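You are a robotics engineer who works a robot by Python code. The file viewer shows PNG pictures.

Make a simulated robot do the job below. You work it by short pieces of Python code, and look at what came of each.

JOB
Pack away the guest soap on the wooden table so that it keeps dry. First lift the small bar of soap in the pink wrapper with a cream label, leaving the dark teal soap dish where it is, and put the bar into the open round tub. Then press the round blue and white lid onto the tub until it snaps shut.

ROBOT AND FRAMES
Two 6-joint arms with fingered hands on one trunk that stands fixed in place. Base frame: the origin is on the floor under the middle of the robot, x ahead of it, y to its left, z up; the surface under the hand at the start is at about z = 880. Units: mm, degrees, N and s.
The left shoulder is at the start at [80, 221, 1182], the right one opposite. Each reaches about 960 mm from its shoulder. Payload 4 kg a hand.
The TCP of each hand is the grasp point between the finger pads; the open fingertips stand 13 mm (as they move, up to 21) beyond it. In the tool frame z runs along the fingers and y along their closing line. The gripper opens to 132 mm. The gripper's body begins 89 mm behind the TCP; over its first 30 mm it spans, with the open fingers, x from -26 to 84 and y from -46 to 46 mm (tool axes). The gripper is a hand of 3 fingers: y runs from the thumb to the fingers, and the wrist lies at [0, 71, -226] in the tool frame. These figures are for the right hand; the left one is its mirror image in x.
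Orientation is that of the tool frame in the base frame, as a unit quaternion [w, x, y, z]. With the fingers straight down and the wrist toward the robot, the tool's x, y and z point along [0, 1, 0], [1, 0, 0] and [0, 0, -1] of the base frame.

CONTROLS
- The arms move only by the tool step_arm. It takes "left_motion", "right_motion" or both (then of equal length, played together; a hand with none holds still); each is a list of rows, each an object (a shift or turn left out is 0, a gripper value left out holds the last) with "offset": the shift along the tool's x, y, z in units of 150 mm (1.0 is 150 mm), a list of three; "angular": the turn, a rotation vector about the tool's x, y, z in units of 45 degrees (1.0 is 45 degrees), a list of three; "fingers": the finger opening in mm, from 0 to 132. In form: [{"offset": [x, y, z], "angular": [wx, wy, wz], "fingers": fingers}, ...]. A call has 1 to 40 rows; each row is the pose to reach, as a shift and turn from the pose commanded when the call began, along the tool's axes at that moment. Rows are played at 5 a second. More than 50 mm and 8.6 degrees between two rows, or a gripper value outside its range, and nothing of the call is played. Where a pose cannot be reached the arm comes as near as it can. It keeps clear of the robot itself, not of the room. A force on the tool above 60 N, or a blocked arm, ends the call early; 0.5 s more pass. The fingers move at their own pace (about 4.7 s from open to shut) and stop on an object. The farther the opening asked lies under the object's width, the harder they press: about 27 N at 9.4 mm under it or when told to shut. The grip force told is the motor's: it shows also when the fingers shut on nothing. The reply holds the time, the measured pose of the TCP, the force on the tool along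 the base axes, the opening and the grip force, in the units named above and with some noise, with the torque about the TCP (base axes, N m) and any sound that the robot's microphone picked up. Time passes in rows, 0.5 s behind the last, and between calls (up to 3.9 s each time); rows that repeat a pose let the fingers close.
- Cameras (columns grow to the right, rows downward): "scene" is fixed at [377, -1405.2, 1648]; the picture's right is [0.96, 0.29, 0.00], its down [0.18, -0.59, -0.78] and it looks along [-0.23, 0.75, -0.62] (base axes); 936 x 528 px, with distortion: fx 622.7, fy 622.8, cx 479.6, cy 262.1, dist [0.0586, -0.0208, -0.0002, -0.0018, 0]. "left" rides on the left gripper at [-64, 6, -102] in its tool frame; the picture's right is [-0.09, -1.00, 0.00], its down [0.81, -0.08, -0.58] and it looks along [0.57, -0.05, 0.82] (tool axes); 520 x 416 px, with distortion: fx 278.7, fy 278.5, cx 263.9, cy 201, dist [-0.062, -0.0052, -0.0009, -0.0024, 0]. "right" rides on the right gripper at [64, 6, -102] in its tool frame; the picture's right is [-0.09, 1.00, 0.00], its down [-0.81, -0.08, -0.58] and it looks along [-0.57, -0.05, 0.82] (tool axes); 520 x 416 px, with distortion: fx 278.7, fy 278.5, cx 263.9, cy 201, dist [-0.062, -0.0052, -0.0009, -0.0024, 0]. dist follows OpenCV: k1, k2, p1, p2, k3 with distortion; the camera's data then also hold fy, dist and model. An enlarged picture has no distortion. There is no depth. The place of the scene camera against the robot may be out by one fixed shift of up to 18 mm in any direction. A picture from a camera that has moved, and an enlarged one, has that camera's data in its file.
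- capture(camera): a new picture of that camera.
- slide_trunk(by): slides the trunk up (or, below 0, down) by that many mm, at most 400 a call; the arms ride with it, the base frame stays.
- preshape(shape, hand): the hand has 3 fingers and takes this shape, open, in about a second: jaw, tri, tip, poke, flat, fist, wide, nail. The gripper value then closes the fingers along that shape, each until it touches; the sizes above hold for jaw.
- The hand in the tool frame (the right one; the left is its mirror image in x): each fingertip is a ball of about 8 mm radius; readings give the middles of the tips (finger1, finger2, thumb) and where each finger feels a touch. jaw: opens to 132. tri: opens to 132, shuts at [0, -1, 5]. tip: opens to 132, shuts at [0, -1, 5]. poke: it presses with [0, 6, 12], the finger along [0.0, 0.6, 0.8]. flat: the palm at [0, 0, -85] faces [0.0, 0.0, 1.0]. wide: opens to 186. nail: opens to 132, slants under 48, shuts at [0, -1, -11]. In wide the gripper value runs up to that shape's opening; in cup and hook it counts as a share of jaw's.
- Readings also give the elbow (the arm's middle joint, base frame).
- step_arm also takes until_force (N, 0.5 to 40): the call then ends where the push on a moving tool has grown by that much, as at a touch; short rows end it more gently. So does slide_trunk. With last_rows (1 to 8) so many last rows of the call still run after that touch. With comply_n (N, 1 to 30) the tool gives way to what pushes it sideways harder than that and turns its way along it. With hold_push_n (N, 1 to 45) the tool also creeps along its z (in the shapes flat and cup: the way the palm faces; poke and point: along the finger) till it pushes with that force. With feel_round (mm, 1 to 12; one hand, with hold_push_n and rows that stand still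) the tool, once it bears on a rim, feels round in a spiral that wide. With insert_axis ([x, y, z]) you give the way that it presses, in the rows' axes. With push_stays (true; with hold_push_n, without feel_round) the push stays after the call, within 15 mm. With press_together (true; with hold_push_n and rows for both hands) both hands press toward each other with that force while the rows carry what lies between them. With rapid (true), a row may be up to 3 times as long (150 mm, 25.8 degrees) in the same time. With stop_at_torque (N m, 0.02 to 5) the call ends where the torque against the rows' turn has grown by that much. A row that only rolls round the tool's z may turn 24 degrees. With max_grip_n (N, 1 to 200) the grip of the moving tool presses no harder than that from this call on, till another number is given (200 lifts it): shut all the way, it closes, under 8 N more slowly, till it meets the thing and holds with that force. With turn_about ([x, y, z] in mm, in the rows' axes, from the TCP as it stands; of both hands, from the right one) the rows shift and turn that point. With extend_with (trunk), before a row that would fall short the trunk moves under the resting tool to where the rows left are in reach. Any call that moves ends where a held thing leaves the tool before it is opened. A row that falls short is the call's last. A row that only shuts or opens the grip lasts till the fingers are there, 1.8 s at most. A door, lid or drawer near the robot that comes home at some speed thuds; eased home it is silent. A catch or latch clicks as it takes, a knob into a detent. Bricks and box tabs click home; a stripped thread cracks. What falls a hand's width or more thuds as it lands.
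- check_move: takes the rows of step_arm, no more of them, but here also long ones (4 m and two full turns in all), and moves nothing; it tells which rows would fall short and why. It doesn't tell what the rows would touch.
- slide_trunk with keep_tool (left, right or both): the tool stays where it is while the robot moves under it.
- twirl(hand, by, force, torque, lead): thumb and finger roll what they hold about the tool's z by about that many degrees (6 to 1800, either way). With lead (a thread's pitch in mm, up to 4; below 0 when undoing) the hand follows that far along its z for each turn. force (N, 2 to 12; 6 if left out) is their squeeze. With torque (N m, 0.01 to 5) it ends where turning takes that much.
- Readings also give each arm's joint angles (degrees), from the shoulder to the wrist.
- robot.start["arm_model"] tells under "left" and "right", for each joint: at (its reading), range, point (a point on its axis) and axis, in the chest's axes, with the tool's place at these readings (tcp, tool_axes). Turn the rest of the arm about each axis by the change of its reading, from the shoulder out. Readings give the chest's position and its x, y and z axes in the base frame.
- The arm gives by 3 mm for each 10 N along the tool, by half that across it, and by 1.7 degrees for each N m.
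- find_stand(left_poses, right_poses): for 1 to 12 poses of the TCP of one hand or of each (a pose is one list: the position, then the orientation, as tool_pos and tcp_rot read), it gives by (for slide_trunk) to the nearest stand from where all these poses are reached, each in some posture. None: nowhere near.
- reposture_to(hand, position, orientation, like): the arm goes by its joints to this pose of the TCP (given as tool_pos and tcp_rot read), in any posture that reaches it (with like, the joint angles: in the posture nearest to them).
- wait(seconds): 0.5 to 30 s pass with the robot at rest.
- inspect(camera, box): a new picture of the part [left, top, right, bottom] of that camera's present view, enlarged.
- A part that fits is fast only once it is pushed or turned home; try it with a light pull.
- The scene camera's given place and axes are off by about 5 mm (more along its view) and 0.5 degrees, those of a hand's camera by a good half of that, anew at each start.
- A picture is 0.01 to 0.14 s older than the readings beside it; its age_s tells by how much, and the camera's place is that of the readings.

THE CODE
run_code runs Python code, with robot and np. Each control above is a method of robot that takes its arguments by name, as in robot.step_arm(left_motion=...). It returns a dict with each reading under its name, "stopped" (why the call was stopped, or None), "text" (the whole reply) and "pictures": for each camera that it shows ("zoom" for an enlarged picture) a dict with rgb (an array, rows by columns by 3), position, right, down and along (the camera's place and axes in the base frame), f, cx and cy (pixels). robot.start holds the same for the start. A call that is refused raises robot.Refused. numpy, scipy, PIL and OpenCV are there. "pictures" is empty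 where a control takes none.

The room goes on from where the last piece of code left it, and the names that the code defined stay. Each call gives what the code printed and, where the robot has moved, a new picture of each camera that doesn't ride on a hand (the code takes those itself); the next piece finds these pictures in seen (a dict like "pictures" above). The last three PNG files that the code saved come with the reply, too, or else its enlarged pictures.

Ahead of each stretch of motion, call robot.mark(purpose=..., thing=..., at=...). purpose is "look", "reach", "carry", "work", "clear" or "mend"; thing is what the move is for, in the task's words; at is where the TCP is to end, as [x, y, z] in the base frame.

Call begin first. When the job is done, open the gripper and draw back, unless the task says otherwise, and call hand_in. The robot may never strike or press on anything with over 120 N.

Request:
begin()

```text
The code runs in /workdir/runs/start0.
t: 0.0
left_tool_pos: [727.1, 221.0, 637.1]
left_tcp_rot: [0.175, 0.685, 0.685, 0.175]
left_wrist_force: [0.0, 0.1, -0.3]
left_torque: [0.0, 0.02, -0.01]
left_gripper_width: 132.0
left_gripper_force: 0.0
left_shape: jaw
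left_fingertips: [[-11.5, 73.2, 4.5], [11.4, 74.8, 5.3], [-0.6, -74.7, 4.1]]
left_joint angles: [0.0, 37.3, 0.0, 53.1, 0.0, -101.6, 0.0]
left_elbow: [335.1, 221.0, 907.5]
right_tool_pos: [233.9, -342.9, 1252.3]
right_tcp_rot: [0.0, 0.706, 0.708, 0.0]
right_wrist_force: [1.0, 0.0, -0.3]
right_torque: [-0.05, -0.03, -0.03]
right_gripper_width: 131.9
right_gripper_force: 0.1
right_shape: jaw
right_fingertips: [[12.2, 74.1, 4.5], [-12.0, 73.9, 4.6], [0.1, -75.1, 3.7]]
right_joint angles: [28.8, 80.6, 0.0, 126.9, 20.0, 114.8, -14.2]
right_elbow: [412.5, -402.8, 1160.5]
trunk travel left (down, up): [-434.0, 406.0]
chest position: [3.7, -1.1, 1182.1]
chest axes: [[1.0, 0.0, -0.0032], [0.0, 1.0, 0.0007], [0.0032, -0.0007, 1.0]]
at 0 s; pictures: scene
```

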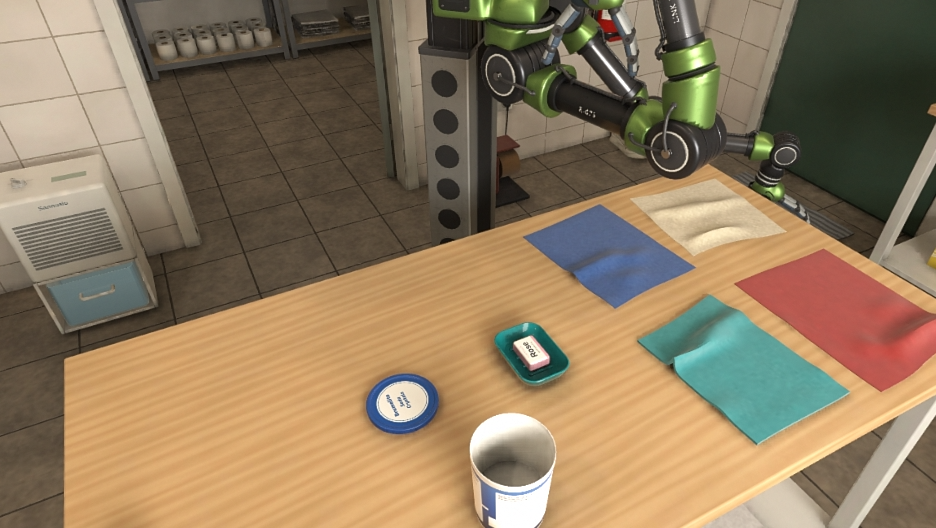

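```python
import json
print({k:v for k,v in robot.start.items() if k not in('pictures','text')})
p=robot.start['pictures']['scene']
print({k:v for k,v in p.items() if k!='rgb'})
from PIL import Image
r=robot.capture(camera='right')
print({k:v for k,v in r['pictures']['right'].items() if k!='rgb'})
R0=r['pictures']['right']
Image.fromarray(R0['rgb']).resize((1040,832),Image.LANCZOS).save('r0.png')
z1=robot.inspect(camera='scene',box=[340,300,620,528])['pictures']['zoom']
Image.fromarray(z1['rgb']).save('z1.png')
print({k:v for k,v in z1.items() if k!='rgb'},z1['rgb'].shape)
z2=robot.inspect(camera='scene',box=[470,310,600,400])['pictures']['zoom']
Image.fromarray(z2['rgb']).save('z2.png')
print({k:v for k,v in z2.items() if k!='rgb'},z2['rgb'].shape)
```

```text
{'stopped': None, 't': 0.0, 'left_tool_pos': [727.1, 221.0, 637.1], 'left_tcp_rot': [0.175, 0.685, 0.685, 0.175], 'left_wrist_force': [0.0, 0.1, -0.3], 'left_torque': [0.0, 0.02, -0.01], 'left_gripper_width': 132.0, 'left_gripper_force': 0.0, 'left_shape': 'jaw', 'left_fingertips': [[-11.5, 73.2, 4.5], [11.4, 74.8, 5.3], [-0.6, -74.7, 4.1]], 'left_joint angles': [0.0, 37.3, 0.0, 53.1, 0.0, -101.6, 0.0], 'left_elbow': [335.1, 221.0, 907.5], 'right_tool_pos': [233.9, -342.9, 1252.3], 'right_tcp_rot': [0.0, 0.706, 0.708, 0.0], 'right_wrist_force': [1.0, 0.0, -0.3], 'right_torque': [-0.05, -0.03, -0.03], 'right_gripper_width': 131.9, 'right_gripper_force': 0.1, 'right_shape': 'jaw', 'right_fingertips': [[12.2, 74.1, 4.5], [-12.0, 73.9, 4.6], [0.1, -75.1, 3.7]], 'right_joint angles': [28.8, 80.6, 0.0, 126.9, 20.0, 114.8, -14.2], 'right_elbow': [412.5, -402.8, 1160.5], 'trunk travel left (down, up)': [-434.0, 406.0], 'chest position': [3.7, -1.1, 1182.1], 'chest axes': [[1.0, 0.0, -0.0032], [0.0, 1.0, 0.0007], [0.0032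, -0.0007, 1.0]], 'arm_model': {'left': {'at': [0.0, 37.26, 0.0, 53.07, 0.0, -101.56, 0.0], 'range': [[-107.0, 107.0], [-66.0, 124.0], [0.0, 0.0], [2.0, 147.0], [-164.0, 164.0], [-115.0, 115.0], [-172.0, 172.0]], 'point': [[75.9, 221.7, 103.8], [76.3, 221.7, 0.2], [144.7, 221.6, -89.1], [334.4, 221.5, -274.4], [444.1, 221.4, -311.4], [676.7, 221.4, -309.3], [663.3, 221.4, -378.0]], 'axis': [[-0.0032, 0.0007, 1.0], [0.0, -1.0, 0.0007], [0.0, 0.0, 0.0], [0.0, -1.0, 0.0007], [-1.0, 0.0, -0.009], [0.0, -1.0, 0.0006], [0.1916, 0.0006, 0.9815]], 'slides': [False, False, False, False, False, False, False], 'tcp': [724.1, 221.3, -540.9], 'tool_axes': [[0.0001, 1.0, -0.0006], [0.875, 0.0003, 0.4841], [0.4841, -0.0006, -0.875]]}, 'right': {'at': [28.82, 80.61, 0.0, 126.9, 19.96, 114.85, -14.17], 'range': [[-107.0, 107.0], [-66.0, 124.0], [0.0, 0.0], [2.0, 147.0], [-164.0, 164.0], [-115.0, 115.0], [-172.0, 172.0]], 'point': [[75.9, -219.9, 104.1], [76.3, -220.0, 0.5], [173.6, -273.5, -17.5], [405.9, -401.4, -22.0], [390.7, -393.1, 92.5], [295.9, -341.2, 298.5], [251.2, -341.3, 244.6]], 'axis': [[0.0032, -0.0007, -1.0], [-0.4821, -0.8761, -0.0009], [0.0, 0.0, 0.0], [-0.4821, -0.8761, -0.0009], [-0.4076, 0.2233, 0.8854], [-0.1884, -0.9693, 0.1578], [-0.6395, -0.0009, -0.7688]], 'slides': [False, False, False, False, False, False, False], 'tcp': [226.2, -341.5, 72.6], 'tool_axes': [[0.0002, 1.0, -0.0013], [1.0, -0.0001, 0.0042], [0.0042, -0.0013, -1.0]]}}}
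{'position': array([  377. , -1405.2,  1648. ]), 'right': array([0.9559, 0.2936, 0.    ]), 'down': array([ 0.1826, -0.5944, -0.7832]), 'along': array([-0.23  ,  0.7486, -0.6218]), 'f': 622.7, 'cx': 479.6, 'cy': 262.1, 'fy': 622.8, 'dist': array([ 0.0586, -0.0208, -0.0002, -0.0018,  0.    ]), 'model': 'radial', 'age_s': 0.039}
{'position': array([ 239.7, -279.2, 1354.8]), 'right': array([ 0.9956, -0.0939, -0.0032]), 'down': array([-0.0751, -0.8149,  0.5747]), 'along': array([-0.0566, -0.5719, -0.8183]), 'f': 278.7, 'cx': 263.9, 'cy': 201.0, 'fy': 278.5, 'dist': array([-0.062 , -0.0052, -0.0009, -0.0024,  0.    ]), 'model': 'radial', 'age_s': 0.037}
{'position': array([  377. , -1405.2,  1648. ]), 'right': array([0.9559, 0.2936, 0.    ]), 'down': array([ 0.1826, -0.5944, -0.7832]), 'along': array([-0.23  ,  0.7486, -0.6218]), 'f': 1451.0, 'cx': 466.5, 'cy': -88.1, 'age_s': 0.039} (526, 936, 3)
{'position': array([  377. , -1405.2,  1648. ]), 'right': array([0.9559, 0.2936, 0.    ]), 'down': array([ 0.1826, -0.5944, -0.7832]), 'along': array([-0.23  ,  0.7486, -0.6218]), 'f': 3651.2, 'cx': 143.5, 'cy': -280.5, 'age_s': 0.039} (526, 936, 3)
at 0 s; pictures: r0.png, z1.png, z2.png
```

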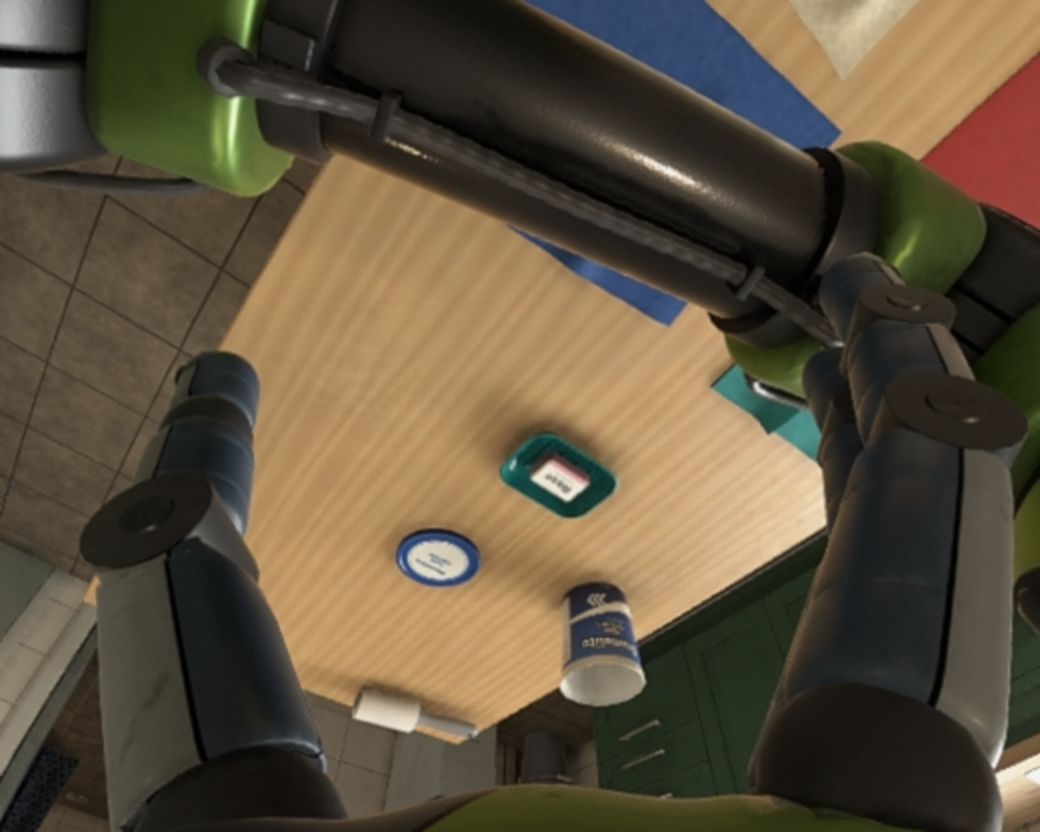

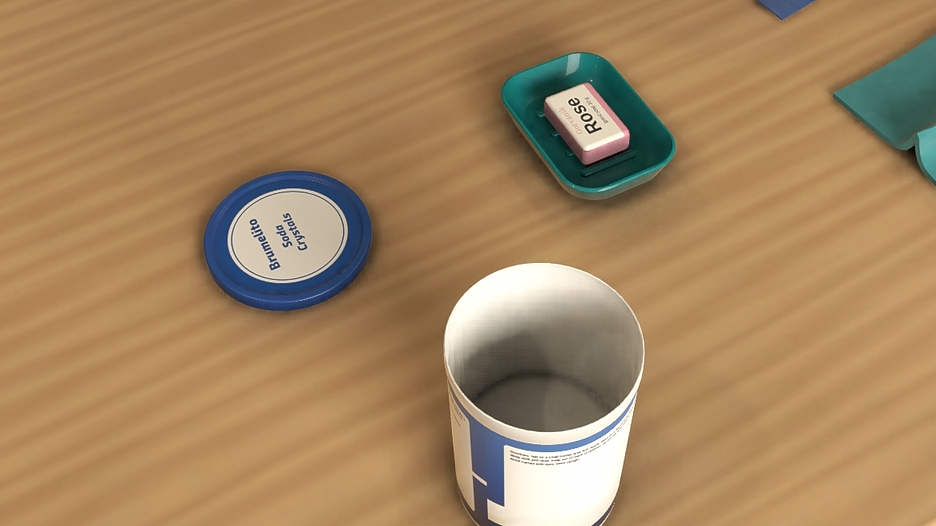

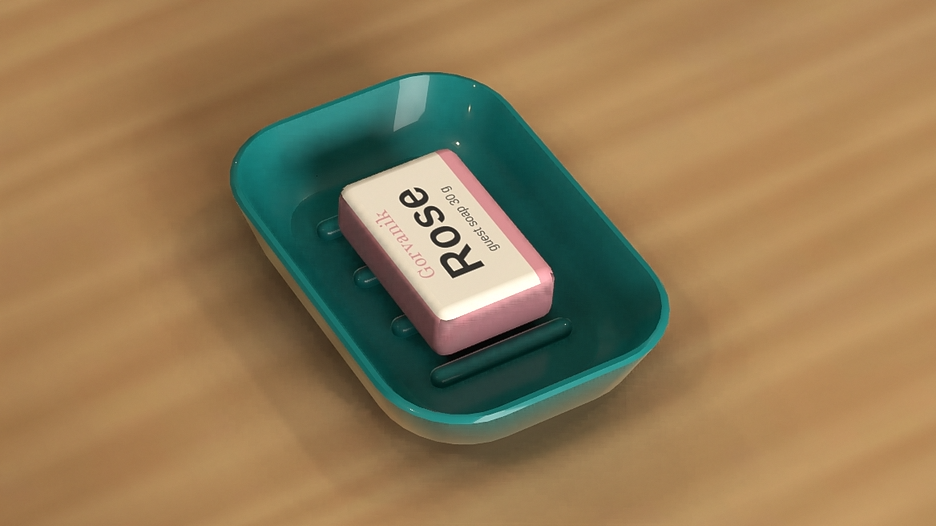

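```python
import cv2
from scipy.spatial.transform import Rotation as Rot
from scipy.optimize import least_squares
def cam_axes(p):
    M=np.array([p['right'],p['down'],p['along']],float).T
    U,_,Vt=np.linalg.svd(M); return U@Vt
def ray(p,u,v):
    fy=p.get('fy',p['f'])
    if 'dist' in p:
        K=np.array([[p['f'],0,p['cx']],[0,fy,p['cy']],[0,0,1]])
        x,y=cv2.undistortPoints(np.array([[[u,v]]],float),K,np.array(p['dist'],float))[0,0]
    else: x,y=(u-p['cx'])/p['f'],(v-p['cy'])/fy
    d=cam_axes(p)@np.array([x,y,1]); return np.array(p['position'],float),d/np.linalg.norm(d)
def onz(p,u,v,z):
    o,d=ray(p,u,v); return o+d*(z-o[2])/d[2]
def proj(p,X):
    X=np.atleast_2d(X).astype(float); c=(X-p['position'])@cam_axes(p)
    K=np.array([[p['f'],0,p['cx']],[0,p.get('fy',p['f']),p['cy']],[0,0,1]])
    return cv2.projectPoints(c,np.zeros(3),np.zeros(3),K,np.array(p.get('dist',np.zeros(5)),float))[0][:,0]
def tri(*obs):
    A=np.zeros((3,3));b=np.zeros(3);rs=[]
    for p,u,v in obs:
        o,d=ray(p,u,v);P=np.eye(3)-np.outer(d,d);A+=P;b+=P@o;rs.append((o,P))
    X=np.linalg.solve(A,b); return X,[round(float(np.linalg.norm(P@(X-o))),1) for o,P in rs]
def zoom(cam,box,name=None):
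    z=robot.inspect(camera=cam,box=box)['pictures']['zoom']
    if name: Image.fromarray(z['rgb']).save(name)
    return z
np.set_printoptions(precision=1,suppress=True)
S0=robot.start['pictures']['scene']
za=zoom('right',[240,205,320,270],'za.png')
zb=zoom('right',[185,250,255,305],'zb.png')
zc=zoom('right',[255,280,350,360],'zc.png')
print(za['rgb'].shape)
```

```text
(417, 520, 3)
at 0 s; pictures: za.png, zb.png, zc.png
```

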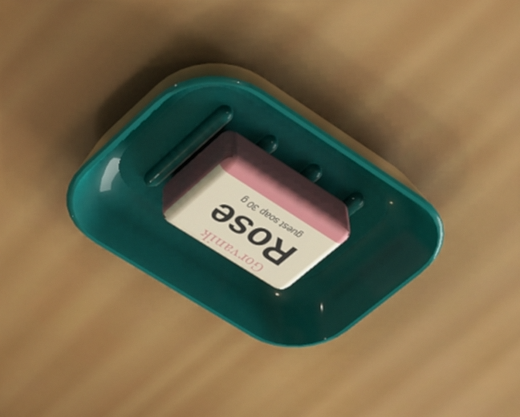

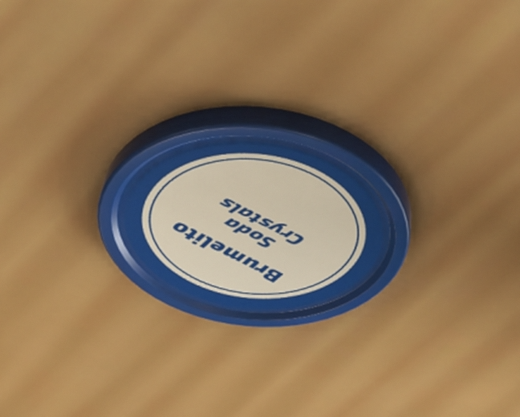

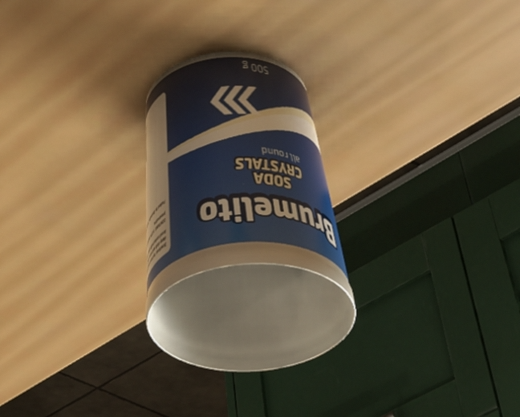

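```python
z3=zoom('scene',[355,362,450,442],'z3.png')
z4=zoom('scene',[450,400,580,528],'z4.png')
# soap features
print('o of Rose',tri((z2,443,239),(za,260,238)))
print('e',tri((z2,414,199),(za,223,216)))
print('corner a',tri((z2,343,187),(za,164,218)))
print('corner b',tri((z2,441,319),(za,280,288)))
print('corner c',tri((z2,550,272),(za,346,211)))
print('lid', tri((z1,288,234),(zb,254,226)))
print('tub', tri((z1,545,347),(zc,251,318)))
```

```text
o of Rose (array([ 241.7, -707.2,  904.3]), [7.8, 7.8])
e (array([ 230.1, -695. ,  904.9]), [8.2, 8.2])
corner a (array([ 209.7, -695. ,  903.8]), [8.1, 8.1])
corner b (array([ 247.5, -734.3,  902. ]), [8.0, 8.0])
corner c (array([ 272.1, -704.3,  897. ]), [7.6, 7.6])
lid (array([  74.5, -845.7,  883.6]), [7.0, 7.0])
tub (array([ 275.7, -962. , 1000.2]), [7.9, 7.9])
at 0 s; pictures: z3.png, z4.png
```

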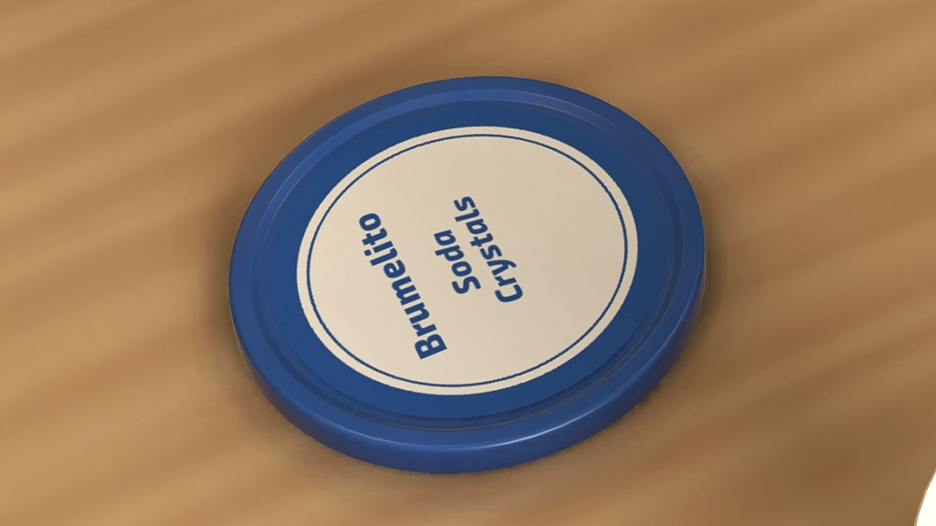

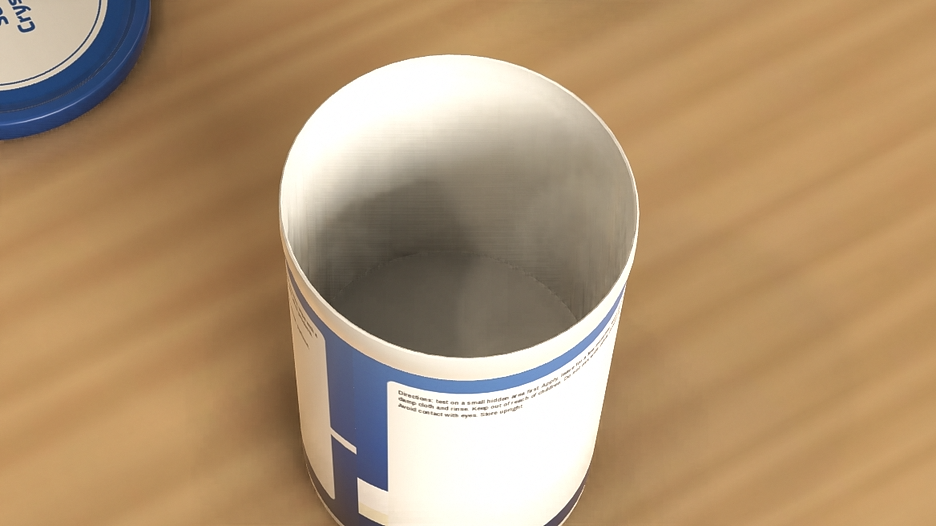

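```python
for n,(u,v) in dict(c1=(712,166),c2=(65,359),e1=(868,262),e2=(936,392),e3=(680,528),e4=(430,247)).items():
    print(n,onz(S0,u,v,880))
L0=robot.capture(camera='left')['pictures']['left']
Image.fromarray(L0['rgb']).resize((1040,832),Image.LANCZOS).save('l0.png')
z5=zoom('scene',[640,60,936,300],'z5.png')
AM=robot.start['arm_model']['right']
IDX=[0,1,3,4,5,6]
def fk(q,chest=None,dz=0):
    # q: 7 angles; returns tcp,R, joint points in base
    pts=np.array(AM['point'],float);ax=np.array(AM['axis'],float)
    R=np.eye(3);t=np.zeros(3);out=[]
    for i in range(7):
        out.append(R@pts[i]+t)
        if i==2: continue
        a=ax[i]/np.linalg.norm(ax[i])
        Ri=Rot.from_rotvec(a*np.radians(q[i]-AM['at'][i])).as_matrix()
        t=R@(pts[i]-Ri@pts[i])+t;R=R@Ri
    p=R@np.array(AM['tcp'])+t;Rt=R@np.array(AM['tool_axes']).T
    C=np.array(robot.start['chest axes']).T;c=np.array(robot.start['chest position'])+[0,0,dz]
    return C@p+c,C@Rt,np.array(out)@C.T+c
print(fk(robot.start['right_joint angles']))
lo=np.array([AM['range'][i][0] for i in IDX]);hi=np.array([AM['range'][i][1] for i in IDX])
def full(x):
    q=np.zeros(7);q[IDX]=x;return q
def ik(p,R,q0,dz=0):
    def f(x):
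        a,b,_=fk(full(x),dz=dz);return np.r_[a-p,200*Rot.from_matrix(b@R.T).as_rotvec()]
    s=least_squares(f,np.clip(np.array(q0)[IDX],lo+1e-3,hi-1e-3),bounds=(lo,hi));return full(s.x),np.linalg.norm(s.fun)
def Rdown(yaw):
    y=np.array([np.cos(np.radians(yaw)),np.sin(np.radians(yaw)),0]);z=np.array([0,0,-1.]);return np.array([np.cross(y,z),y,z]).T
for name,P,yaws in [('soap',[240,-705,900],[44,134]),('tubin',[275,-962,930],[60,75,90,120,134]),('tubup',[275,-962,1040],[60,75,90,120,134]),('lid',[75,-845,890],[44,60,75,120,134])]:
  for dz in [0,100,200]:
    for yaw in yaws:
        best=None
        for s in (1,-1):
            q,e=ik(np.array(P,float),Rdown(yaw),[70,60,0,60,s*130,60,0],dz)
            if best is None or e<best[1]: best=(q,e)
        q,e=best
        print(name,dz,yaw,q,round(e,1),'elbow',fk(q,dz=dz)[2][3])
```

```text
c1 [524.5  46.2 880. ]
c2 [-476.1 -920.4  880. ]
e1 [ 817.9 -257.7  880. ]
e2 [ 861.2 -581.7  880. ]
e3 [ 498.8 -927.9  880. ]
e4 [ -18.5 -462.9  880. ]
(array([ 230. , -342.6, 1253.8]), array([[-0.,  1., -0.],
       [ 1.,  0., -0.],
       [-0., -0., -1.]]), array([[  79.9, -221.1, 1285.8],
       [  80. , -221.1, 1182.2],
       [ 177.3, -274.6, 1163.8],
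       [ 409.6, -402.4, 1158.5],
       [ 394.8, -394.2, 1273. ],
       [ 300.6, -342.5, 1479.4],
       [ 255.7, -342.6, 1425.7]]))
soap 0 44 [ 63.8  31.7   0.  108.1 136.4 115.   43.4] 9.4 elbow [ 181.1 -426.8  883. ]
soap 0 134 [  75.6   28.9    0.   114.9 -160.6  106.7  -17.8] 0.0 elbow [ 133.1 -428.7  872.1]
soap 100 44 [ 64.1  23.6   0.  102.6 140.3 107.   53.2] 0.0 elbow [ 160.7 -387.7  953.9]
soap 100 134 [  75.6   18.9    0.   110.1 -161.4   92.7  -22.6] 0.0 elbow [ 119.  -373.6  939.7]
soap 200 44 [ 64.1  17.8   0.   93.5 142.2  95.3  62.8] 0.0 elbow [ 145.7 -356.8 1036.8]
soap 200 134 [  75.6   12.5    0.   100.9 -161.    78.   -27.6] 0.0 elbow [ 109.2 -335.6 1024.3]
tubin 0 60 [ 71.3  77.2   0.   22.3 149.7  73.1  50.8] 0.0 elbow [ 200.  -575.5 1136.4]
tubin 0 75 [ 72.4  70.9   0.   35.4 158.7  72.3  32.9] 0.0 elbow [ 190.8 -570.8 1095.6]
tubin 0 90 [ 72.4  69.    0.   39.1 164.   70.2  18.9] 13.6 elbow [ 189.9 -567.8 1083.2]
tubin 0 120 [  78.1   69.     0.    39.1 -164.    70.3  -19.3] 12.6 elbow [ 155.1 -577.  1083.3]
tubin 0 134 [  78.1   70.8    0.    35.7 -159.    72.3  -32.3] 0.0 elbow [ 155.7 -579.8 1094.7]
tubin 100 60 [ 71.3  74.1   0.   12.1 146.6  60.6  58.8] 5.2 elbow [ 198.8 -572.6 1215.9]
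tubin 100 75 [ 72.4  68.2   0.   24.3 156.3  59.5  38.6] 0.0 elbow [ 189.5 -566.5 1178.2]
tubin 100 90 [ 72.9  65.9   0.   28.9 164.   57.3  21.9] 9.2 elbow [ 185.3 -563.  1163.6]
tubin 100 120 [  77.6   65.7    0.    29.2 -164.    57.5  -22.2] 8.2 elbow [ 156.7 -570.2 1162.6]
tubin 100 134 [  78.1   68.     0.    24.8 -156.7   59.6  -38. ] 0.0 elbow [ 154.8 -575.1 1176.7]
tubin 200 60 [ 71.5  66.    0.   12.1 142.8  50.8  65.7] 22.2 elbow [ 193.7 -560.6 1264.3]
tubin 200 75 [ 72.5  65.9   0.   12.1 150.7  43.7  47.7] 14.4 elbow [ 187.5 -562.4 1263.8]
tubin 200 90 [ 73.8  65.9   0.   12.1 163.5  38.5  25.5] 9.3 elbow [ 179.7 -564.7 1263.7]
tubin 200 120 [  76.7   65.9    0.    12.1 -163.    38.6  -26.3] 9.4 elbow [ 162.  -569.4 1263.7]
tubin 200 134 [  78.    65.9    0.    12.1 -151.    43.5  -47.1] 14.1 elbow [ 154.5 -571.1 1263.8]
tubup 0 60 [ 71.3  90.8   0.   12.1 150.1  75.8  49.1] 1.0 elbow [ 200.1 -575.7 1225.7]
tubup 0 75 [ 72.4  81.6   0.   31.7 159.3  78.8  30.3] 0.0 elbow [ 193.8 -580.  1165.1]
tubup 0 90 [ 72.2  79.4   0.   36.1 164.   77.4  17.1] 15.2 elbow [ 194.6 -578.8 1150.7]
tubup 0 120 [  78.2   79.4    0.    36.1 -164.    77.5  -17.4] 14.2 elbow [ 156.5 -588.8 1150.8]
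tubup 0 134 [  78.1   81.5    0.    32.  -159.6   78.8  -29.8] 0.0 elbow [ 157.8 -589.5 1164.2]
tubup 100 60 [ 71.3  77.8   0.   22.8 149.8  74.   50.2] 0.0 elbow [ 200.2 -575.8 1240. ]
tubup 100 75 [ 72.4  71.6   0.   35.7 158.8  73.2  32.5] 0.0 elbow [ 191.1 -571.8 1200. ]
tubup 100 90 [ 72.4  69.7   0.   39.4 164.   71.2  18.7] 13.8 elbow [ 190.4 -568.9 1187.7]
tubup 100 120 [  78.1   69.7    0.    39.4 -164.    71.2  -19.1] 12.8 elbow [ 155.2 -578.2 1187.7]
tubup 100 134 [  78.1   71.5    0.    35.9 -159.1   73.1  -32. ] 0.0 elbow [ 156.  -580.8 1199.2]
tubup 200 60 [ 71.3  74.9   0.   12.1 146.8  61.5  58.2] 4.1 elbow [ 199.2 -573.4 1321.1]
tubup 200 75 [ 72.4  67.9   0.   26.7 156.8  61.4  37.7] 0.0 elbow [ 189.3 -565.9 1276.2]
tubup 200 90 [ 72.8  65.7   0.   31.  164.   59.1  21.5] 9.9 elbow [ 185.6 -562.5 1262.3]
tubup 200 120 [  77.7   65.6    0.    31.2 -164.    59.3  -21.9] 8.9 elbow [ 156.2 -570.  1261.7]
tubup 200 134 [  78.1   67.7    0.    27.1 -157.1   61.4  -37.1] 0.0 elbow [ 154.7 -574.6 1274.9]
lid 0 44 [ 85.4  43.1   0.   85.  149.9  98.7  38. ] 0.0 elbow [ 102.5 -504.3  934.5]
lid 0 60 [ 86.9  41.4   0.   88.4 159.4  94.4  24.9] 0.0 elbow [  94.8 -497.1  925.9]
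lid 0 75 [ 86.6  40.3   0.   90.  164.   91.7  13.4] 15.3 elbow [  95.9 -492.4  921. ]
lid 0 120 [  94.1   41.5    0.    88.2 -158.8   94.6  -25.7] 0.0 elbow [  60.1 -497.1  926.3]
lid 0 134 [  95.4   43.     0.    85.2 -150.5   98.3  -37.1] 0.0 elbow [  53.3 -503.3  933.8]
lid 100 44 [ 85.4  36.1   0.   79.5 150.2  87.9  44.2] 0.0 elbow [  99.9 -472.2 1001.8]
lid 100 60 [ 86.9  34.1   0.   83.  159.3  82.6  29.3] 0.0 elbow [  92.9 -462.7  993.2]
lid 100 75 [ 86.7  32.9   0.   84.7 164.   79.3  16.9] 14.5 elbow [  93.4 -456.6  988.2]
lid 100 120 [  94.1   34.2    0.    82.8 -158.7   82.8  -30.2] 0.0 elbow [  62.6 -462.9  993.6]
lid 100 134 [  95.4   36.     0.    79.8 -150.8   87.5  -43.2] 0.0 elbow [  56.3 -471.1 1001.1]
lid 200 44 [ 85.4  32.5   0.   68.6 149.1  75.4  51.5] 0.0 elbow [  98.5 -454.2 1086.5]
lid 200 60 [ 86.9  30.2   0.   72.5 157.9  69.1  34.8] 0.0 elbow [  91.8 -442.3 1077.3]
lid 200 75 [ 87.1  28.9   0.   74.3 164.   65.2  20.4] 11.2 elbow [  90.5 -435.2 1072.2]
lid 200 120 [  94.1   30.3    0.    72.3 -157.4   69.4  -35.8] 0.0 elbow [  64.  -442.6 1077.7]
lid 200 134 [  95.4   32.4    0.    68.9 -149.6   74.9  -50.5] 0.0 elbow [  58.  -452.9 1085.8]
at 0 s; pictures: l0.png, z5.png
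```

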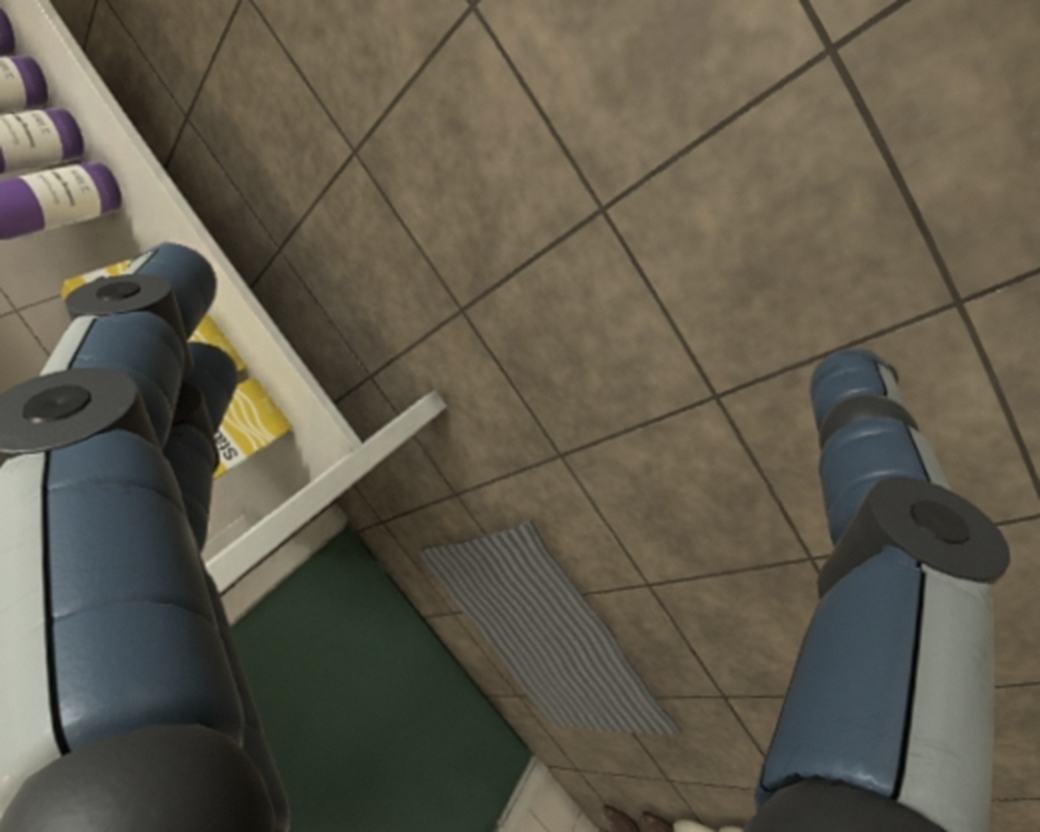

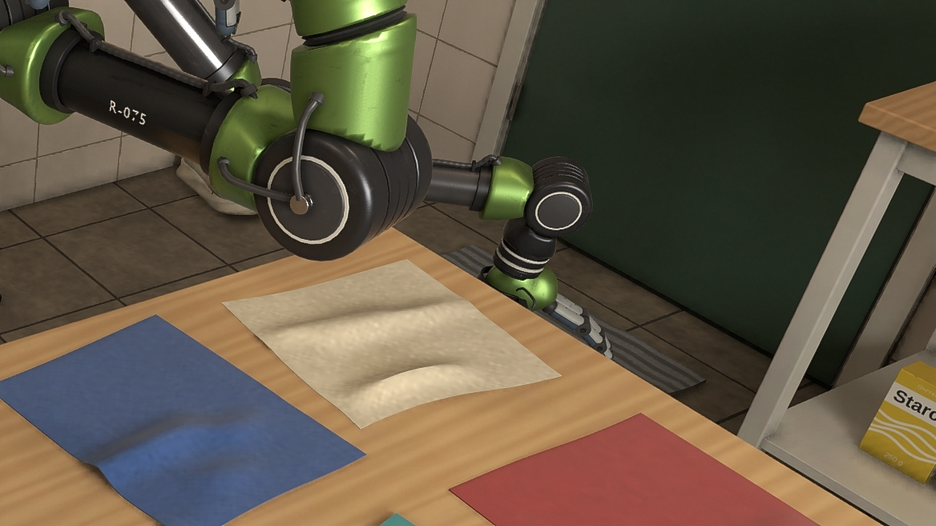

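```python
def ortho(p,c,z,half=80,s=5,yaw=0):
    n=int(2*half*s);g=(np.arange(n)-n/2)/s
    A,B=np.meshgrid(g,-g);ca,sa=np.cos(np.radians(yaw)),np.sin(np.radians(yaw))
    X=np.c_[(c[0]+ca*A-sa*B).ravel(),(c[1]+sa*A+ca*B).ravel(),np.full(n*n,z)]
    cc=(X-p['position'])@cam_axes(p);x=cc[:,0]/cc[:,2];y=cc[:,1]/cc[:,2]
    if 'dist' in p:
        k1,k2,p1,p2,k3=p['dist'];r2=x*x+y*y;k=1+k1*r2+k2*r2**2
        x,y=x*k+2*p1*x*y+p2*(r2+2*x*x),y*k+p1*(r2+2*y*y)+2*p2*x*y
    u=(x*p['f']+p['cx']).reshape(n,n).astype('f4');v=(y*p.get('fy',p['f'])+p['cy']).reshape(n,n).astype('f4')
    im=cv2.remap(p['rgb'],u,v,cv2.INTER_CUBIC).copy()
    ov=im.copy()
    for k in range(-int(half//10)*10,int(half)+1,10):
        i=int(n/2+k*s);col=(255,0,0) if k==0 else (255,255,0)
        cv2.line(ov,(i,0),(i,n),col,1);cv2.line(ov,(0,i),(n,i),col,1)
    return cv2.addWeighted(im,.65,ov,.35,0)
cs=onz(z2,446,235,903);cr=onz(za,256,220,903);print(cs,cr)
Image.fromarray(np.hstack([ortho(z2,cs,903,75,5,-46),ortho(za,cr,903,75,5,-46)])).save('o1.png')
def fitcirc(P):
    P=np.array(P)[:,:2];A=np.c_[2*P,np.ones(len(P))];s=np.linalg.lstsq(A,(P**2).sum(1),rcond=None)[0];r=np.sqrt(s[2]+s[0]**2+s[1]**2)
    return s[:2],r,np.std(np.linalg.norm(P-s[:2],axis=1))
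rimS=[(280,205),(300,132),(360,76),(450,55),(540,74),(610,133),(638,210),(615,290),(550,343),(470,358),(380,341),(310,287)]
rimR=[(147,322),(170,286),(220,268),(265,265),(320,277),(355,312),(335,349),(290,368),(240,371),(180,358)]
for z in (990,1000,1010,1020):
    print(z,fitcirc([onz(z4,u,v,z) for u,v in rimS]),fitcirc([onz(zc,u,v,z) for u,v in rimR]))
lidS=[(229,290),(255,195),(330,122),(480,76),(600,100),(680,165),(705,245)]
for z in (880,890): print(z,fitcirc([onz(z3,u,v,z) for u,v in lidS]))
print(fitcirc([onz(zc,u,v,878) for u,v in [(146,100),(160,77),(190,59),(235,52),(280,62),(305,88)]]))
```

```text
[ 249.8 -704.3  903. ] [ 233.1 -701.2  903. ]
990 (array([ 280.9, -952.9]), np.float64(52.8179157186202), np.float64(0.2837266706517384)) (array([ 268.9, -986.2]), np.float64(52.93133426054118), np.float64(0.9866441415371346))
1000 (array([ 282.3, -959.7]), np.float64(52.01521183232061), np.float64(0.2794147151707292)) (array([ 268.1, -966.8]), np.float64(51.48036566786524), np.float64(0.9595979753765906))
1010 (array([ 283.8, -966.6]), np.float64(51.21250794601595), np.float64(0.2751027596896958)) (array([ 267.3, -947.4]), np.float64(50.02939707519294), np.float64(0.9325518092160195))
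1020 (array([ 285.3, -973.5]), np.float64(50.409804059725595), np.float64(0.2707908042086608)) (array([ 266.5, -928.1]), np.float64(48.5784284825246), np.float64(0.9055056430554551))
880 (array([  80.5, -845. ]), np.float64(55.50858968467542), np.float64(0.10574565981105477))
890 (array([  84.4, -852.3]), np.float64(54.78582158983331), np.float64(0.10436876319895444))
(array([ 267.4, -962.9]), np.float64(45.62537869865546), np.float64(0.23032176560386164))
at 0 s; pictures: o1.png
```

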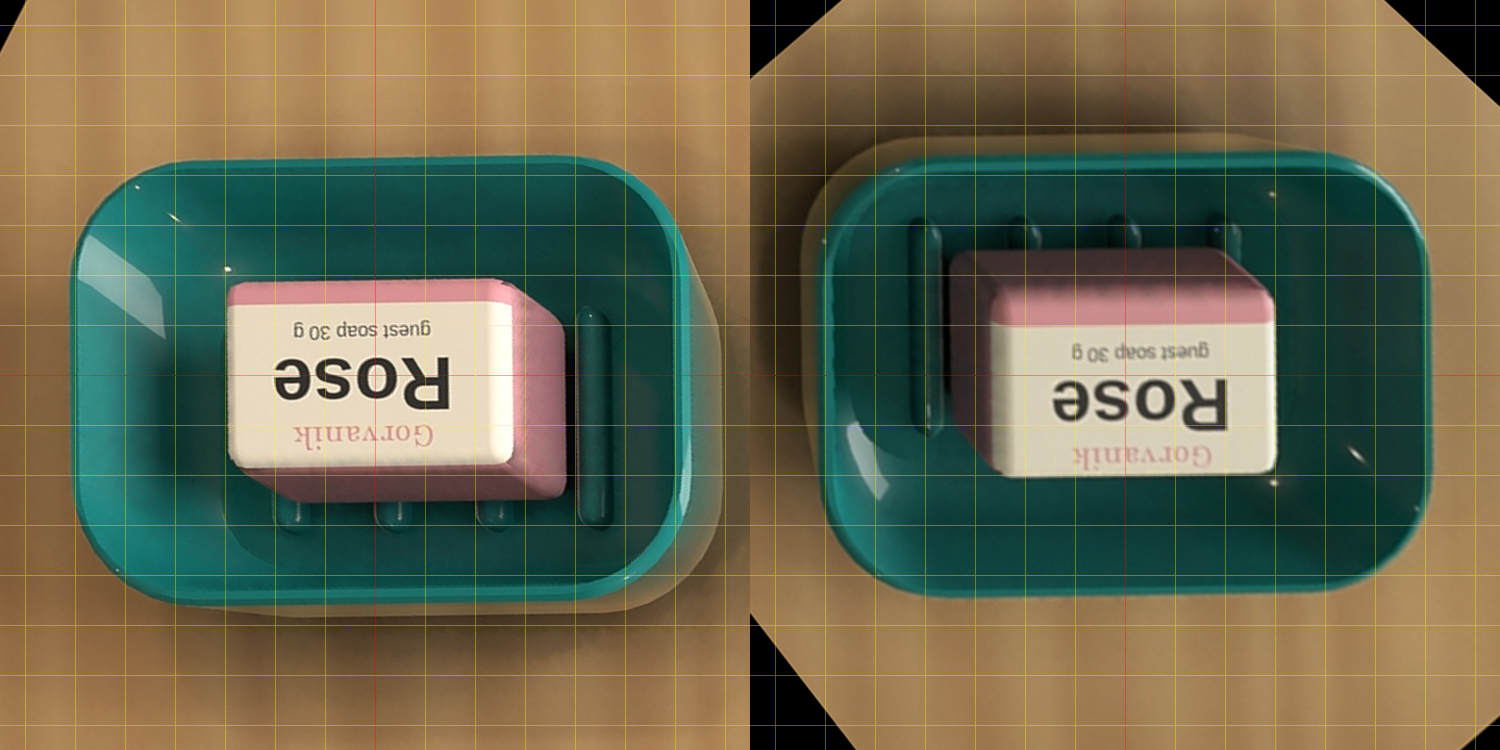

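```python
from scipy.spatial.transform import Slerp
from scipy.interpolate import CubicSpline
last=robot.start
def q2R(q): return Rot.from_quat([q[1],q[2],q[3],q[0]]).as_matrix()
def pose(r=None):
    r=r or last; return np.array(r['right_tool_pos'],float),q2R(r['right_tcp_rot'])
def rows_from(poses,fing=None,base=None):
    p0,R0_=base or pose();rows=[]
    for i,(p,R) in enumerate(poses):
        row=dict(offset=(R0_.T@(np.array(p)-p0)/150).tolist(),angular=(np.degrees(Rot.from_matrix(R0_.T@R).as_rotvec())/45).tolist())
        if fing is not None: row['fingers']=float(fing[i] if np.ndim(fing) else fing)
        rows.append(row)
    return rows
def ease(n,a=0.25):
    t=np.linspace(0,1,2001);v=np.minimum(1,np.minimum(t,1-t)/a+0.08);s=np.cumsum(v);s=(s-s[0])/(s[-1]-s[0])
    return np.interp(np.arange(1,n+1)/n,t,s)
def bez(P,n):
    from math import comb
    P=np.array(P,float);k=len(P)-1;t=np.linspace(0,1,1000)
    C=sum(comb(k,i)*((1-t)**(k-i)*t**i)[:,None]*P[i] for i in range(k+1))
    L=np.r_[0,np.cumsum(np.linalg.norm(np.diff(C,axis=0),axis=1))];s=ease(n)
    return np.array([np.interp(s*L[-1],L,C[:,j]) for j in range(3)]).T,s
def path(ctrl,R1,n,base=None):
    p0,Ra=base or pose();P,s=bez([p0]+list(ctrl),n)
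    sl=Slerp([0,1],Rot.from_matrix([Ra,R1]))
    return [(P[i],sl(min(1,s[i])).as_matrix()) for i in range(n)]
def show(r):
    global last
    last=r
    for k in ['t','stopped','right_tool_pos','right_tcp_rot','right_wrist_force','right_torque','right_gripper_width','right_gripper_force','right_fingertips','right_joint angles','right_elbow','chest position']:
        print(k,r.get(k))
    for k in r:
        if k not in robot.start: print('**',k,r[k])
def sim(ps,q,dz):
    for p,R in ps:
        q,e=ik(p,R,q,dz);print(p,q,round(e,1),'elb',fk(q,dz=dz)[2][3])
p0,Ra=pose();b=(p0+[0,0,140],Ra)
ps=path([[260,-620,1300],[234,-702,1130],[234,-702,1000]],Rdown(45),22,b)
sim(ps,last['right_joint angles'],140)
```

```text
[ 234.4 -348.2 1390.5] [ 28.5  79.7   0.  126.9  20.8 115.  -13.4] 4.7 elb [ 410.3 -400.3 1292.7]
[ 235.4 -359.2 1386.7] [ 29.1  78.8   0.  127.2  22.8 115.  -13.1] 11.0 elb [ 407.9 -403.6 1286.6]
[ 236.8 -375.7 1380.7] [ 29.8  77.3   0.  127.5  25.9 115.  -12.3] 20.2 elb [ 404.6 -407.2 1276.9]
[ 238.6 -397.5 1372.1] [ 30.6  75.2   0.  128.   30.2 115.  -10.8] 32.2 elb [ 400.4 -410.5 1262.8]
[ 240.5 -424.6 1360.5] [ 31.4  72.2   0.  128.4  35.8 115.   -8.6] 46.4 elb [ 394.6 -413.2 1243.7]
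[ 242.4 -454.2 1346.2] [ 32.4  68.5   0.  128.7  42.2 115.   -5.6] 60.8 elb [ 386.3 -415.7 1220.3]
[ 243.8 -483.  1330.6] [ 33.7  64.5   0.  128.7  49.  115.   -2.2] 73.6 elb [ 375.1 -418.1 1195. ]
[ 244.8 -511.1 1313.5] [ 35.4  60.2   0.  128.2  56.2 115.    1.7] 84.3 elb [ 360.4 -420.6 1168.6]
[ 245.4 -538.1 1294.8] [ 37.6  55.7   0.  127.3  63.8 115.    6.2] 92.4 elb [ 342.4 -423.1 1142.3]
[ 245.5 -563.9 1274.5] [ 40.2  51.3   0.  126.   72.  115.   11.2] 97.4 elb [ 321.7 -425.4 1117.5]
[ 245.2 -588.3 1252.5] [ 43.1  47.3   0.  124.4  80.5 115.   16.6] 98.8 elb [ 299.7 -427.1 1095.6]
[ 244.5 -611.  1228.7] [ 46.3  43.7   0.  122.7  89.3 115.   21.9] 96.6 elb [ 277.6 -428.3 1077.1]
[ 243.4 -631.7 1203.3] [ 49.7  40.5   0.  121.1  98.2 115.   27. ] 90.7 elb [ 256.4 -429.  1062. ]
[ 242.  -650.3 1176.2] [ 53.   37.9   0.  119.4 106.9 115.   31.6] 81.5 elb [ 236.6 -429.2 1049.8]
[ 240.3 -666.3 1147.6] [ 56.2  35.8   0.  117.6 115.1 115.   35.6] 69.4 elb [ 218.9 -428.9 1040.1]
[ 238.5 -679.6 1117.6] [ 59.1  34.    0.  115.5 122.4 115.   38.9] 55.1 elb [ 203.8 -427.9 1032.5]
[ 236.7 -690.  1086.5] [ 61.4  32.5   0.  113.1 128.5 115.   41.5] 39.1 elb [ 191.6 -426.1 1026.3]
[ 235.4 -696.6 1057.8] [ 63.   31.3   0.  110.9 132.9 115.   43.3] 23.8 elb [ 182.8 -423.6 1021.4]
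[ 234.5 -700.1 1034.6] [ 64.   30.3   0.  109.2 135.7 115.   44.4] 11.3 elb [ 177.3 -420.7 1017.7]
[ 234.1 -701.5 1017.1] [ 64.5  29.6   0.  107.9 137.4 115.   45.2] 1.9 elb [ 173.8 -418.1 1014.9]
[ 234.  -701.9 1005.6] [ 64.6  28.6   0.  107.5 138.4 113.9  45.8] 0.0 elb [ 171.  -413.4 1011.1]
[ 234. -702. 1000.] [ 64.7  28.    0.  107.4 138.8 113.1  46. ] 0.0 elb [ 169.6 -410.5 1008.9]
at 0 s; pictures: none, as the robot has not moved
```

```python
def ik_soft(p,R,q0,dz,lim=112):
    h=hi.copy();h[4]=lim
    def f(x):
        a,b,_=fk(full(x),dz=dz);return np.r_[10*(a-p),100*Rot.from_matrix(b@R.T).as_rotvec()]
    s=least_squares(f,np.clip(np.array(q0)[IDX],lo+1e-3,h-1e-3),bounds=(lo,h));return full(s.x)
DZ=170
b=(p0+[0,0,DZ],Ra)
ps=path([[250,-600,1330],[234,-702,1150],[234,-702,1000]],Rdown(45),24,b)
q=np.array(last['right_joint angles']);ps2=[];Rp=Ra
for i,(p,R) in enumerate(ps):
    q=ik_soft(p,R,q,DZ,max(111,114.5-0.7*i));a,Rr,J=fk(q,dz=DZ);ps2.append((p,Rr))
    print(p,q,'tilt',round(np.degrees(np.arccos(-Rr[2,2]*.999999)),1),'step',round(np.degrees(Rot.from_matrix(Rr@Rp.T).magnitude()),1),'elb',J[3]);Rp=Rr
```

```text
[ 234.2 -347.7 1420.6] [ 27.   78.9   0.  126.4  21.4 114.5 -11. ] tilt 2.9 step 2.9 elb [ 414.3 -391.7 1317.5]
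[ 234.8 -357.4 1416.9] [ 26.   77.1   0.  126.3  24.  113.8  -8.1] tilt 6.3 step 3.6 elb [ 416.2 -385.1 1305.8]
[ 235.6 -371.9 1411.3] [ 25.2  74.7   0.  126.4  27.8 113.1  -5. ] tilt 10.4 step 4.5 elb [ 416.3 -379.5 1290.1]
[ 236.6 -391.  1403.3] [ 24.9  71.7   0.  126.8  32.7 112.4  -1.7] tilt 14.7 step 5.2 elb [ 413.6 -376.3 1270.6]
[ 237.8 -414.6 1392.5] [ 25.3  68.    0.  127.5  38.6 111.7   1.4] tilt 19.2 step 5.6 elb [ 407.1 -375.9 1246.7]
[ 238.9 -441.8 1378.7] [ 26.4  63.5   0.  128.2  45.3 111.    4.6] tilt 23.6 step 5.8 elb [ 395.7 -378.1 1219. ]
[ 239.8 -469.  1363.4] [ 28.5  59.3   0.  128.5  51.7 111.    7.2] tilt 26.6 step 4.5 elb [ 380.3 -384.3 1193.5]
[ 240.5 -495.4 1346.7] [ 30.8  55.2   0.  128.4  57.9 111.    9.9] tilt 29.0 step 4.0 elb [ 363.2 -389.7 1169.5]
[ 240.9 -521.  1328.7] [ 33.1  51.3   0.  128.2  64.  111.   12.7] tilt 30.8 step 3.6 elb [ 345.1 -394.  1147.5]
[ 241.1 -545.4 1309.3] [ 35.5  47.7   0.  127.8  70.1 111.   15.6] tilt 31.8 step 3.2 elb [ 326.5 -397.1 1127.9]
[ 241.  -568.7 1288.4] [ 38.   44.3   0.  127.3  76.3 111.   18.7] tilt 32.2 step 2.9 elb [ 307.9 -399.2 1110.6]
[ 240.7 -590.7 1266.2] [ 40.5  41.3   0.  126.8  82.6 111.   21.9] tilt 31.9 step 2.7 elb [ 289.6 -400.4 1095.4]
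[ 240.2 -611.1 1242.6] [ 43.2  38.4   0.  126.2  89.1 111.   25.2] tilt 30.8 step 2.8 elb [ 271.5 -400.9 1082. ]
[ 239.6 -629.9 1217.7] [ 45.9  35.8   0.  125.5  95.9 111.   28.6] tilt 29.1 step 3.1 elb [ 253.9 -400.8 1070.2]
[ 238.8 -646.9 1191.5] [ 48.8  33.4   0.  124.6 103.  111.   32. ] tilt 26.6 step 3.5 elb [ 236.7 -400.4 1060. ]
[ 237.8 -661.9 1164.1] [ 51.9  31.2   0.  123.5 110.2 111.   35.3] tilt 23.4 step 3.9 elb [ 220.1 -399.7 1051.3]
[ 236.9 -674.8 1135.6] [ 55.   29.4   0.  121.8 117.5 111.   38.5] tilt 19.6 step 4.3 elb [ 204.7 -399.1 1044.3]
[ 235.9 -685.4 1106.2] [ 57.9  28.    0.  119.4 124.3 111.   41.4] tilt 15.4 step 4.6 elb [ 191.1 -398.8 1038.9]
[ 235.1 -693.3 1076.8] [ 60.5  27.    0.  116.2 130.2 111.   43.9] tilt 10.8 step 4.7 elb [ 180.3 -398.9 1035.4]
[ 234.5 -698.1 1051.3] [ 62.4  26.4   0.  112.9 134.3 111.   45.8] tilt 6.8 step 4.0 elb [ 173.1 -399.3 1033.4]
[ 234.2 -700.6 1030.8] [ 63.6  26.2   0.  109.9 137.  111.   47.1] tilt 3.6 step 3.2 elb [ 168.7 -399.8 1032.4]
[ 234.1 -701.6 1015.3] [ 64.3  26.    0.  107.4 138.7 111.   48.1] tilt 1.2 step 2.4 elb [ 166.  -400.2 1031.9]
code7:12: RuntimeWarning: invalid value encountered in arccos
  print(p,q,'tilt',round(np.degrees(np.arccos(-Rr[2,2]*.999999)),1),'step',round(np.degrees(Rot.from_matrix(Rr@Rp.T).magnitude()),1),'elb',J[3]);Rp=Rr
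[ 234.  -702.  1005.1] [ 64.6  25.7   0.  106.1 139.6 110.6  48.8] tilt nan step 1.2 elb [ 164.3 -399.2 1030.9]
[ 234. -702. 1000.] [ 64.7  25.2   0.  105.9 139.9 109.9  49. ] tilt nan step 0.4 elb [ 163.  -396.7 1029.2]
at 0 s; pictures: none, as the robot has not moved
```

```python
robot.mark(purpose='reach',thing='bar of soap in the pink wrapper',at=[234,-702,985])
show(robot.slide_trunk(by=170))
R1=robot.capture(camera='right')['pictures']['right']
ps=path([[250,-600,1340],[234,-702,1150],[234,-702,985]],Rdown(45),22)
q=np.array(last['right_joint angles']);ps2=[]
for i,(p,R) in enumerate(ps):
    q=ik_soft(p,R,q,DZ,max(111.5,114.5-0.7*i));a,Rr,J=fk(q,dz=DZ);ps2.append((p,Rot.from_matrix(Rr).as_matrix()))
ps2[-1]=ps[-1]
rows=rows_from(ps2,np.linspace(128,50,22))
c=robot.check_move(right_motion=rows);print(c['text'])
```

```text
t 2.8
stopped None
right_tool_pos [234.2, -343.3, 1422.1]
right_tcp_rot [-0.001, 0.706, 0.708, -0.001]
right_wrist_force [-0.2, 0.9, 0.6]
right_torque [0.01, 0.0, 0.02]
right_gripper_width 131.9
right_gripper_force 0.1
right_fingertips [[12.2, 74.1, 4.5], [-12.0, 73.9, 4.6], [0.1, -75.1, 3.7]]
right_joint angles [28.8, 80.6, 0.0, 126.9, 20.0, 114.8, -14.2]
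right_elbow [411.6, -403.5, 1329.0]
chest position [4.6, -1.1, 1351.1]
every row is in reach
right fingertips at the last pose, as now bent (base frame): [[276.0, -641.0, 981.0], [293.0, -658.0, 981.0], [179.0, -754.0, 982.0]]
at 3 s; pictures: scene
```

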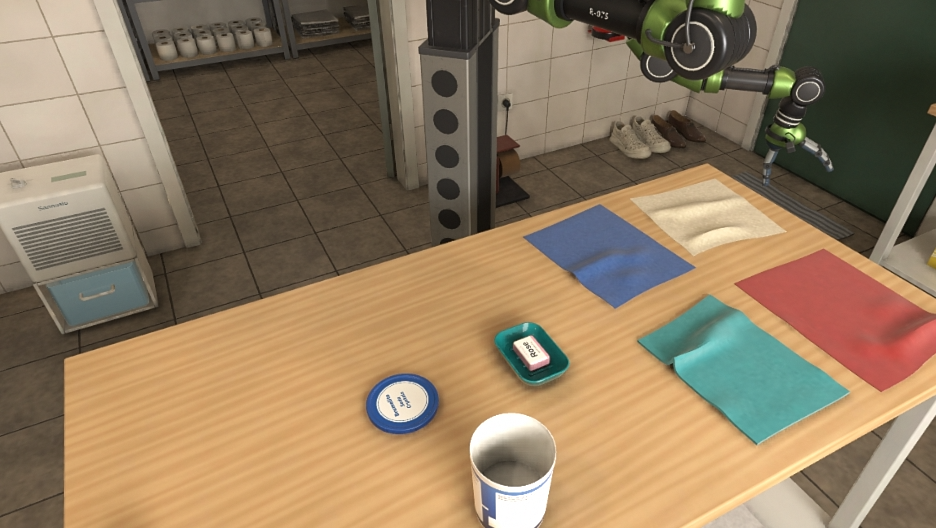

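```python
show(robot.step_arm(right_motion=rows))
R2=robot.capture(camera='right')['pictures']['right']
Image.fromarray(R2['rgb']).resize((1040,832),Image.LANCZOS).save('r2.png')
z6=zoom('scene',[400,130,680,400],'z6.png')
st2=last
```

```text
t 8.4
stopped None
right_tool_pos [231.7, -701.6, 987.1]
right_tcp_rot [-0.001, 0.387, 0.922, -0.001]
right_wrist_force [0.7, 0.1, -1.0]
right_torque [-0.02, -0.02, 0.0]
right_gripper_width 49.6
right_gripper_force 0.1
right_fingertips [[11.7, 33.8, 5.1], [-11.8, 33.1, 5.1], [0.3, -34.1, 4.1]]
right_joint angles [65.0, 24.0, 0.0, 105.8, 140.2, 109.0, 50.1]
right_elbow [157.6, -389.7, 1025.2]
chest position [3.4, -1.6, 1351.0]
** right joints allow a turn about the tool's z of [10.0, -40.0]
at 8 s; pictures: scene, r2.png, z6.png
```

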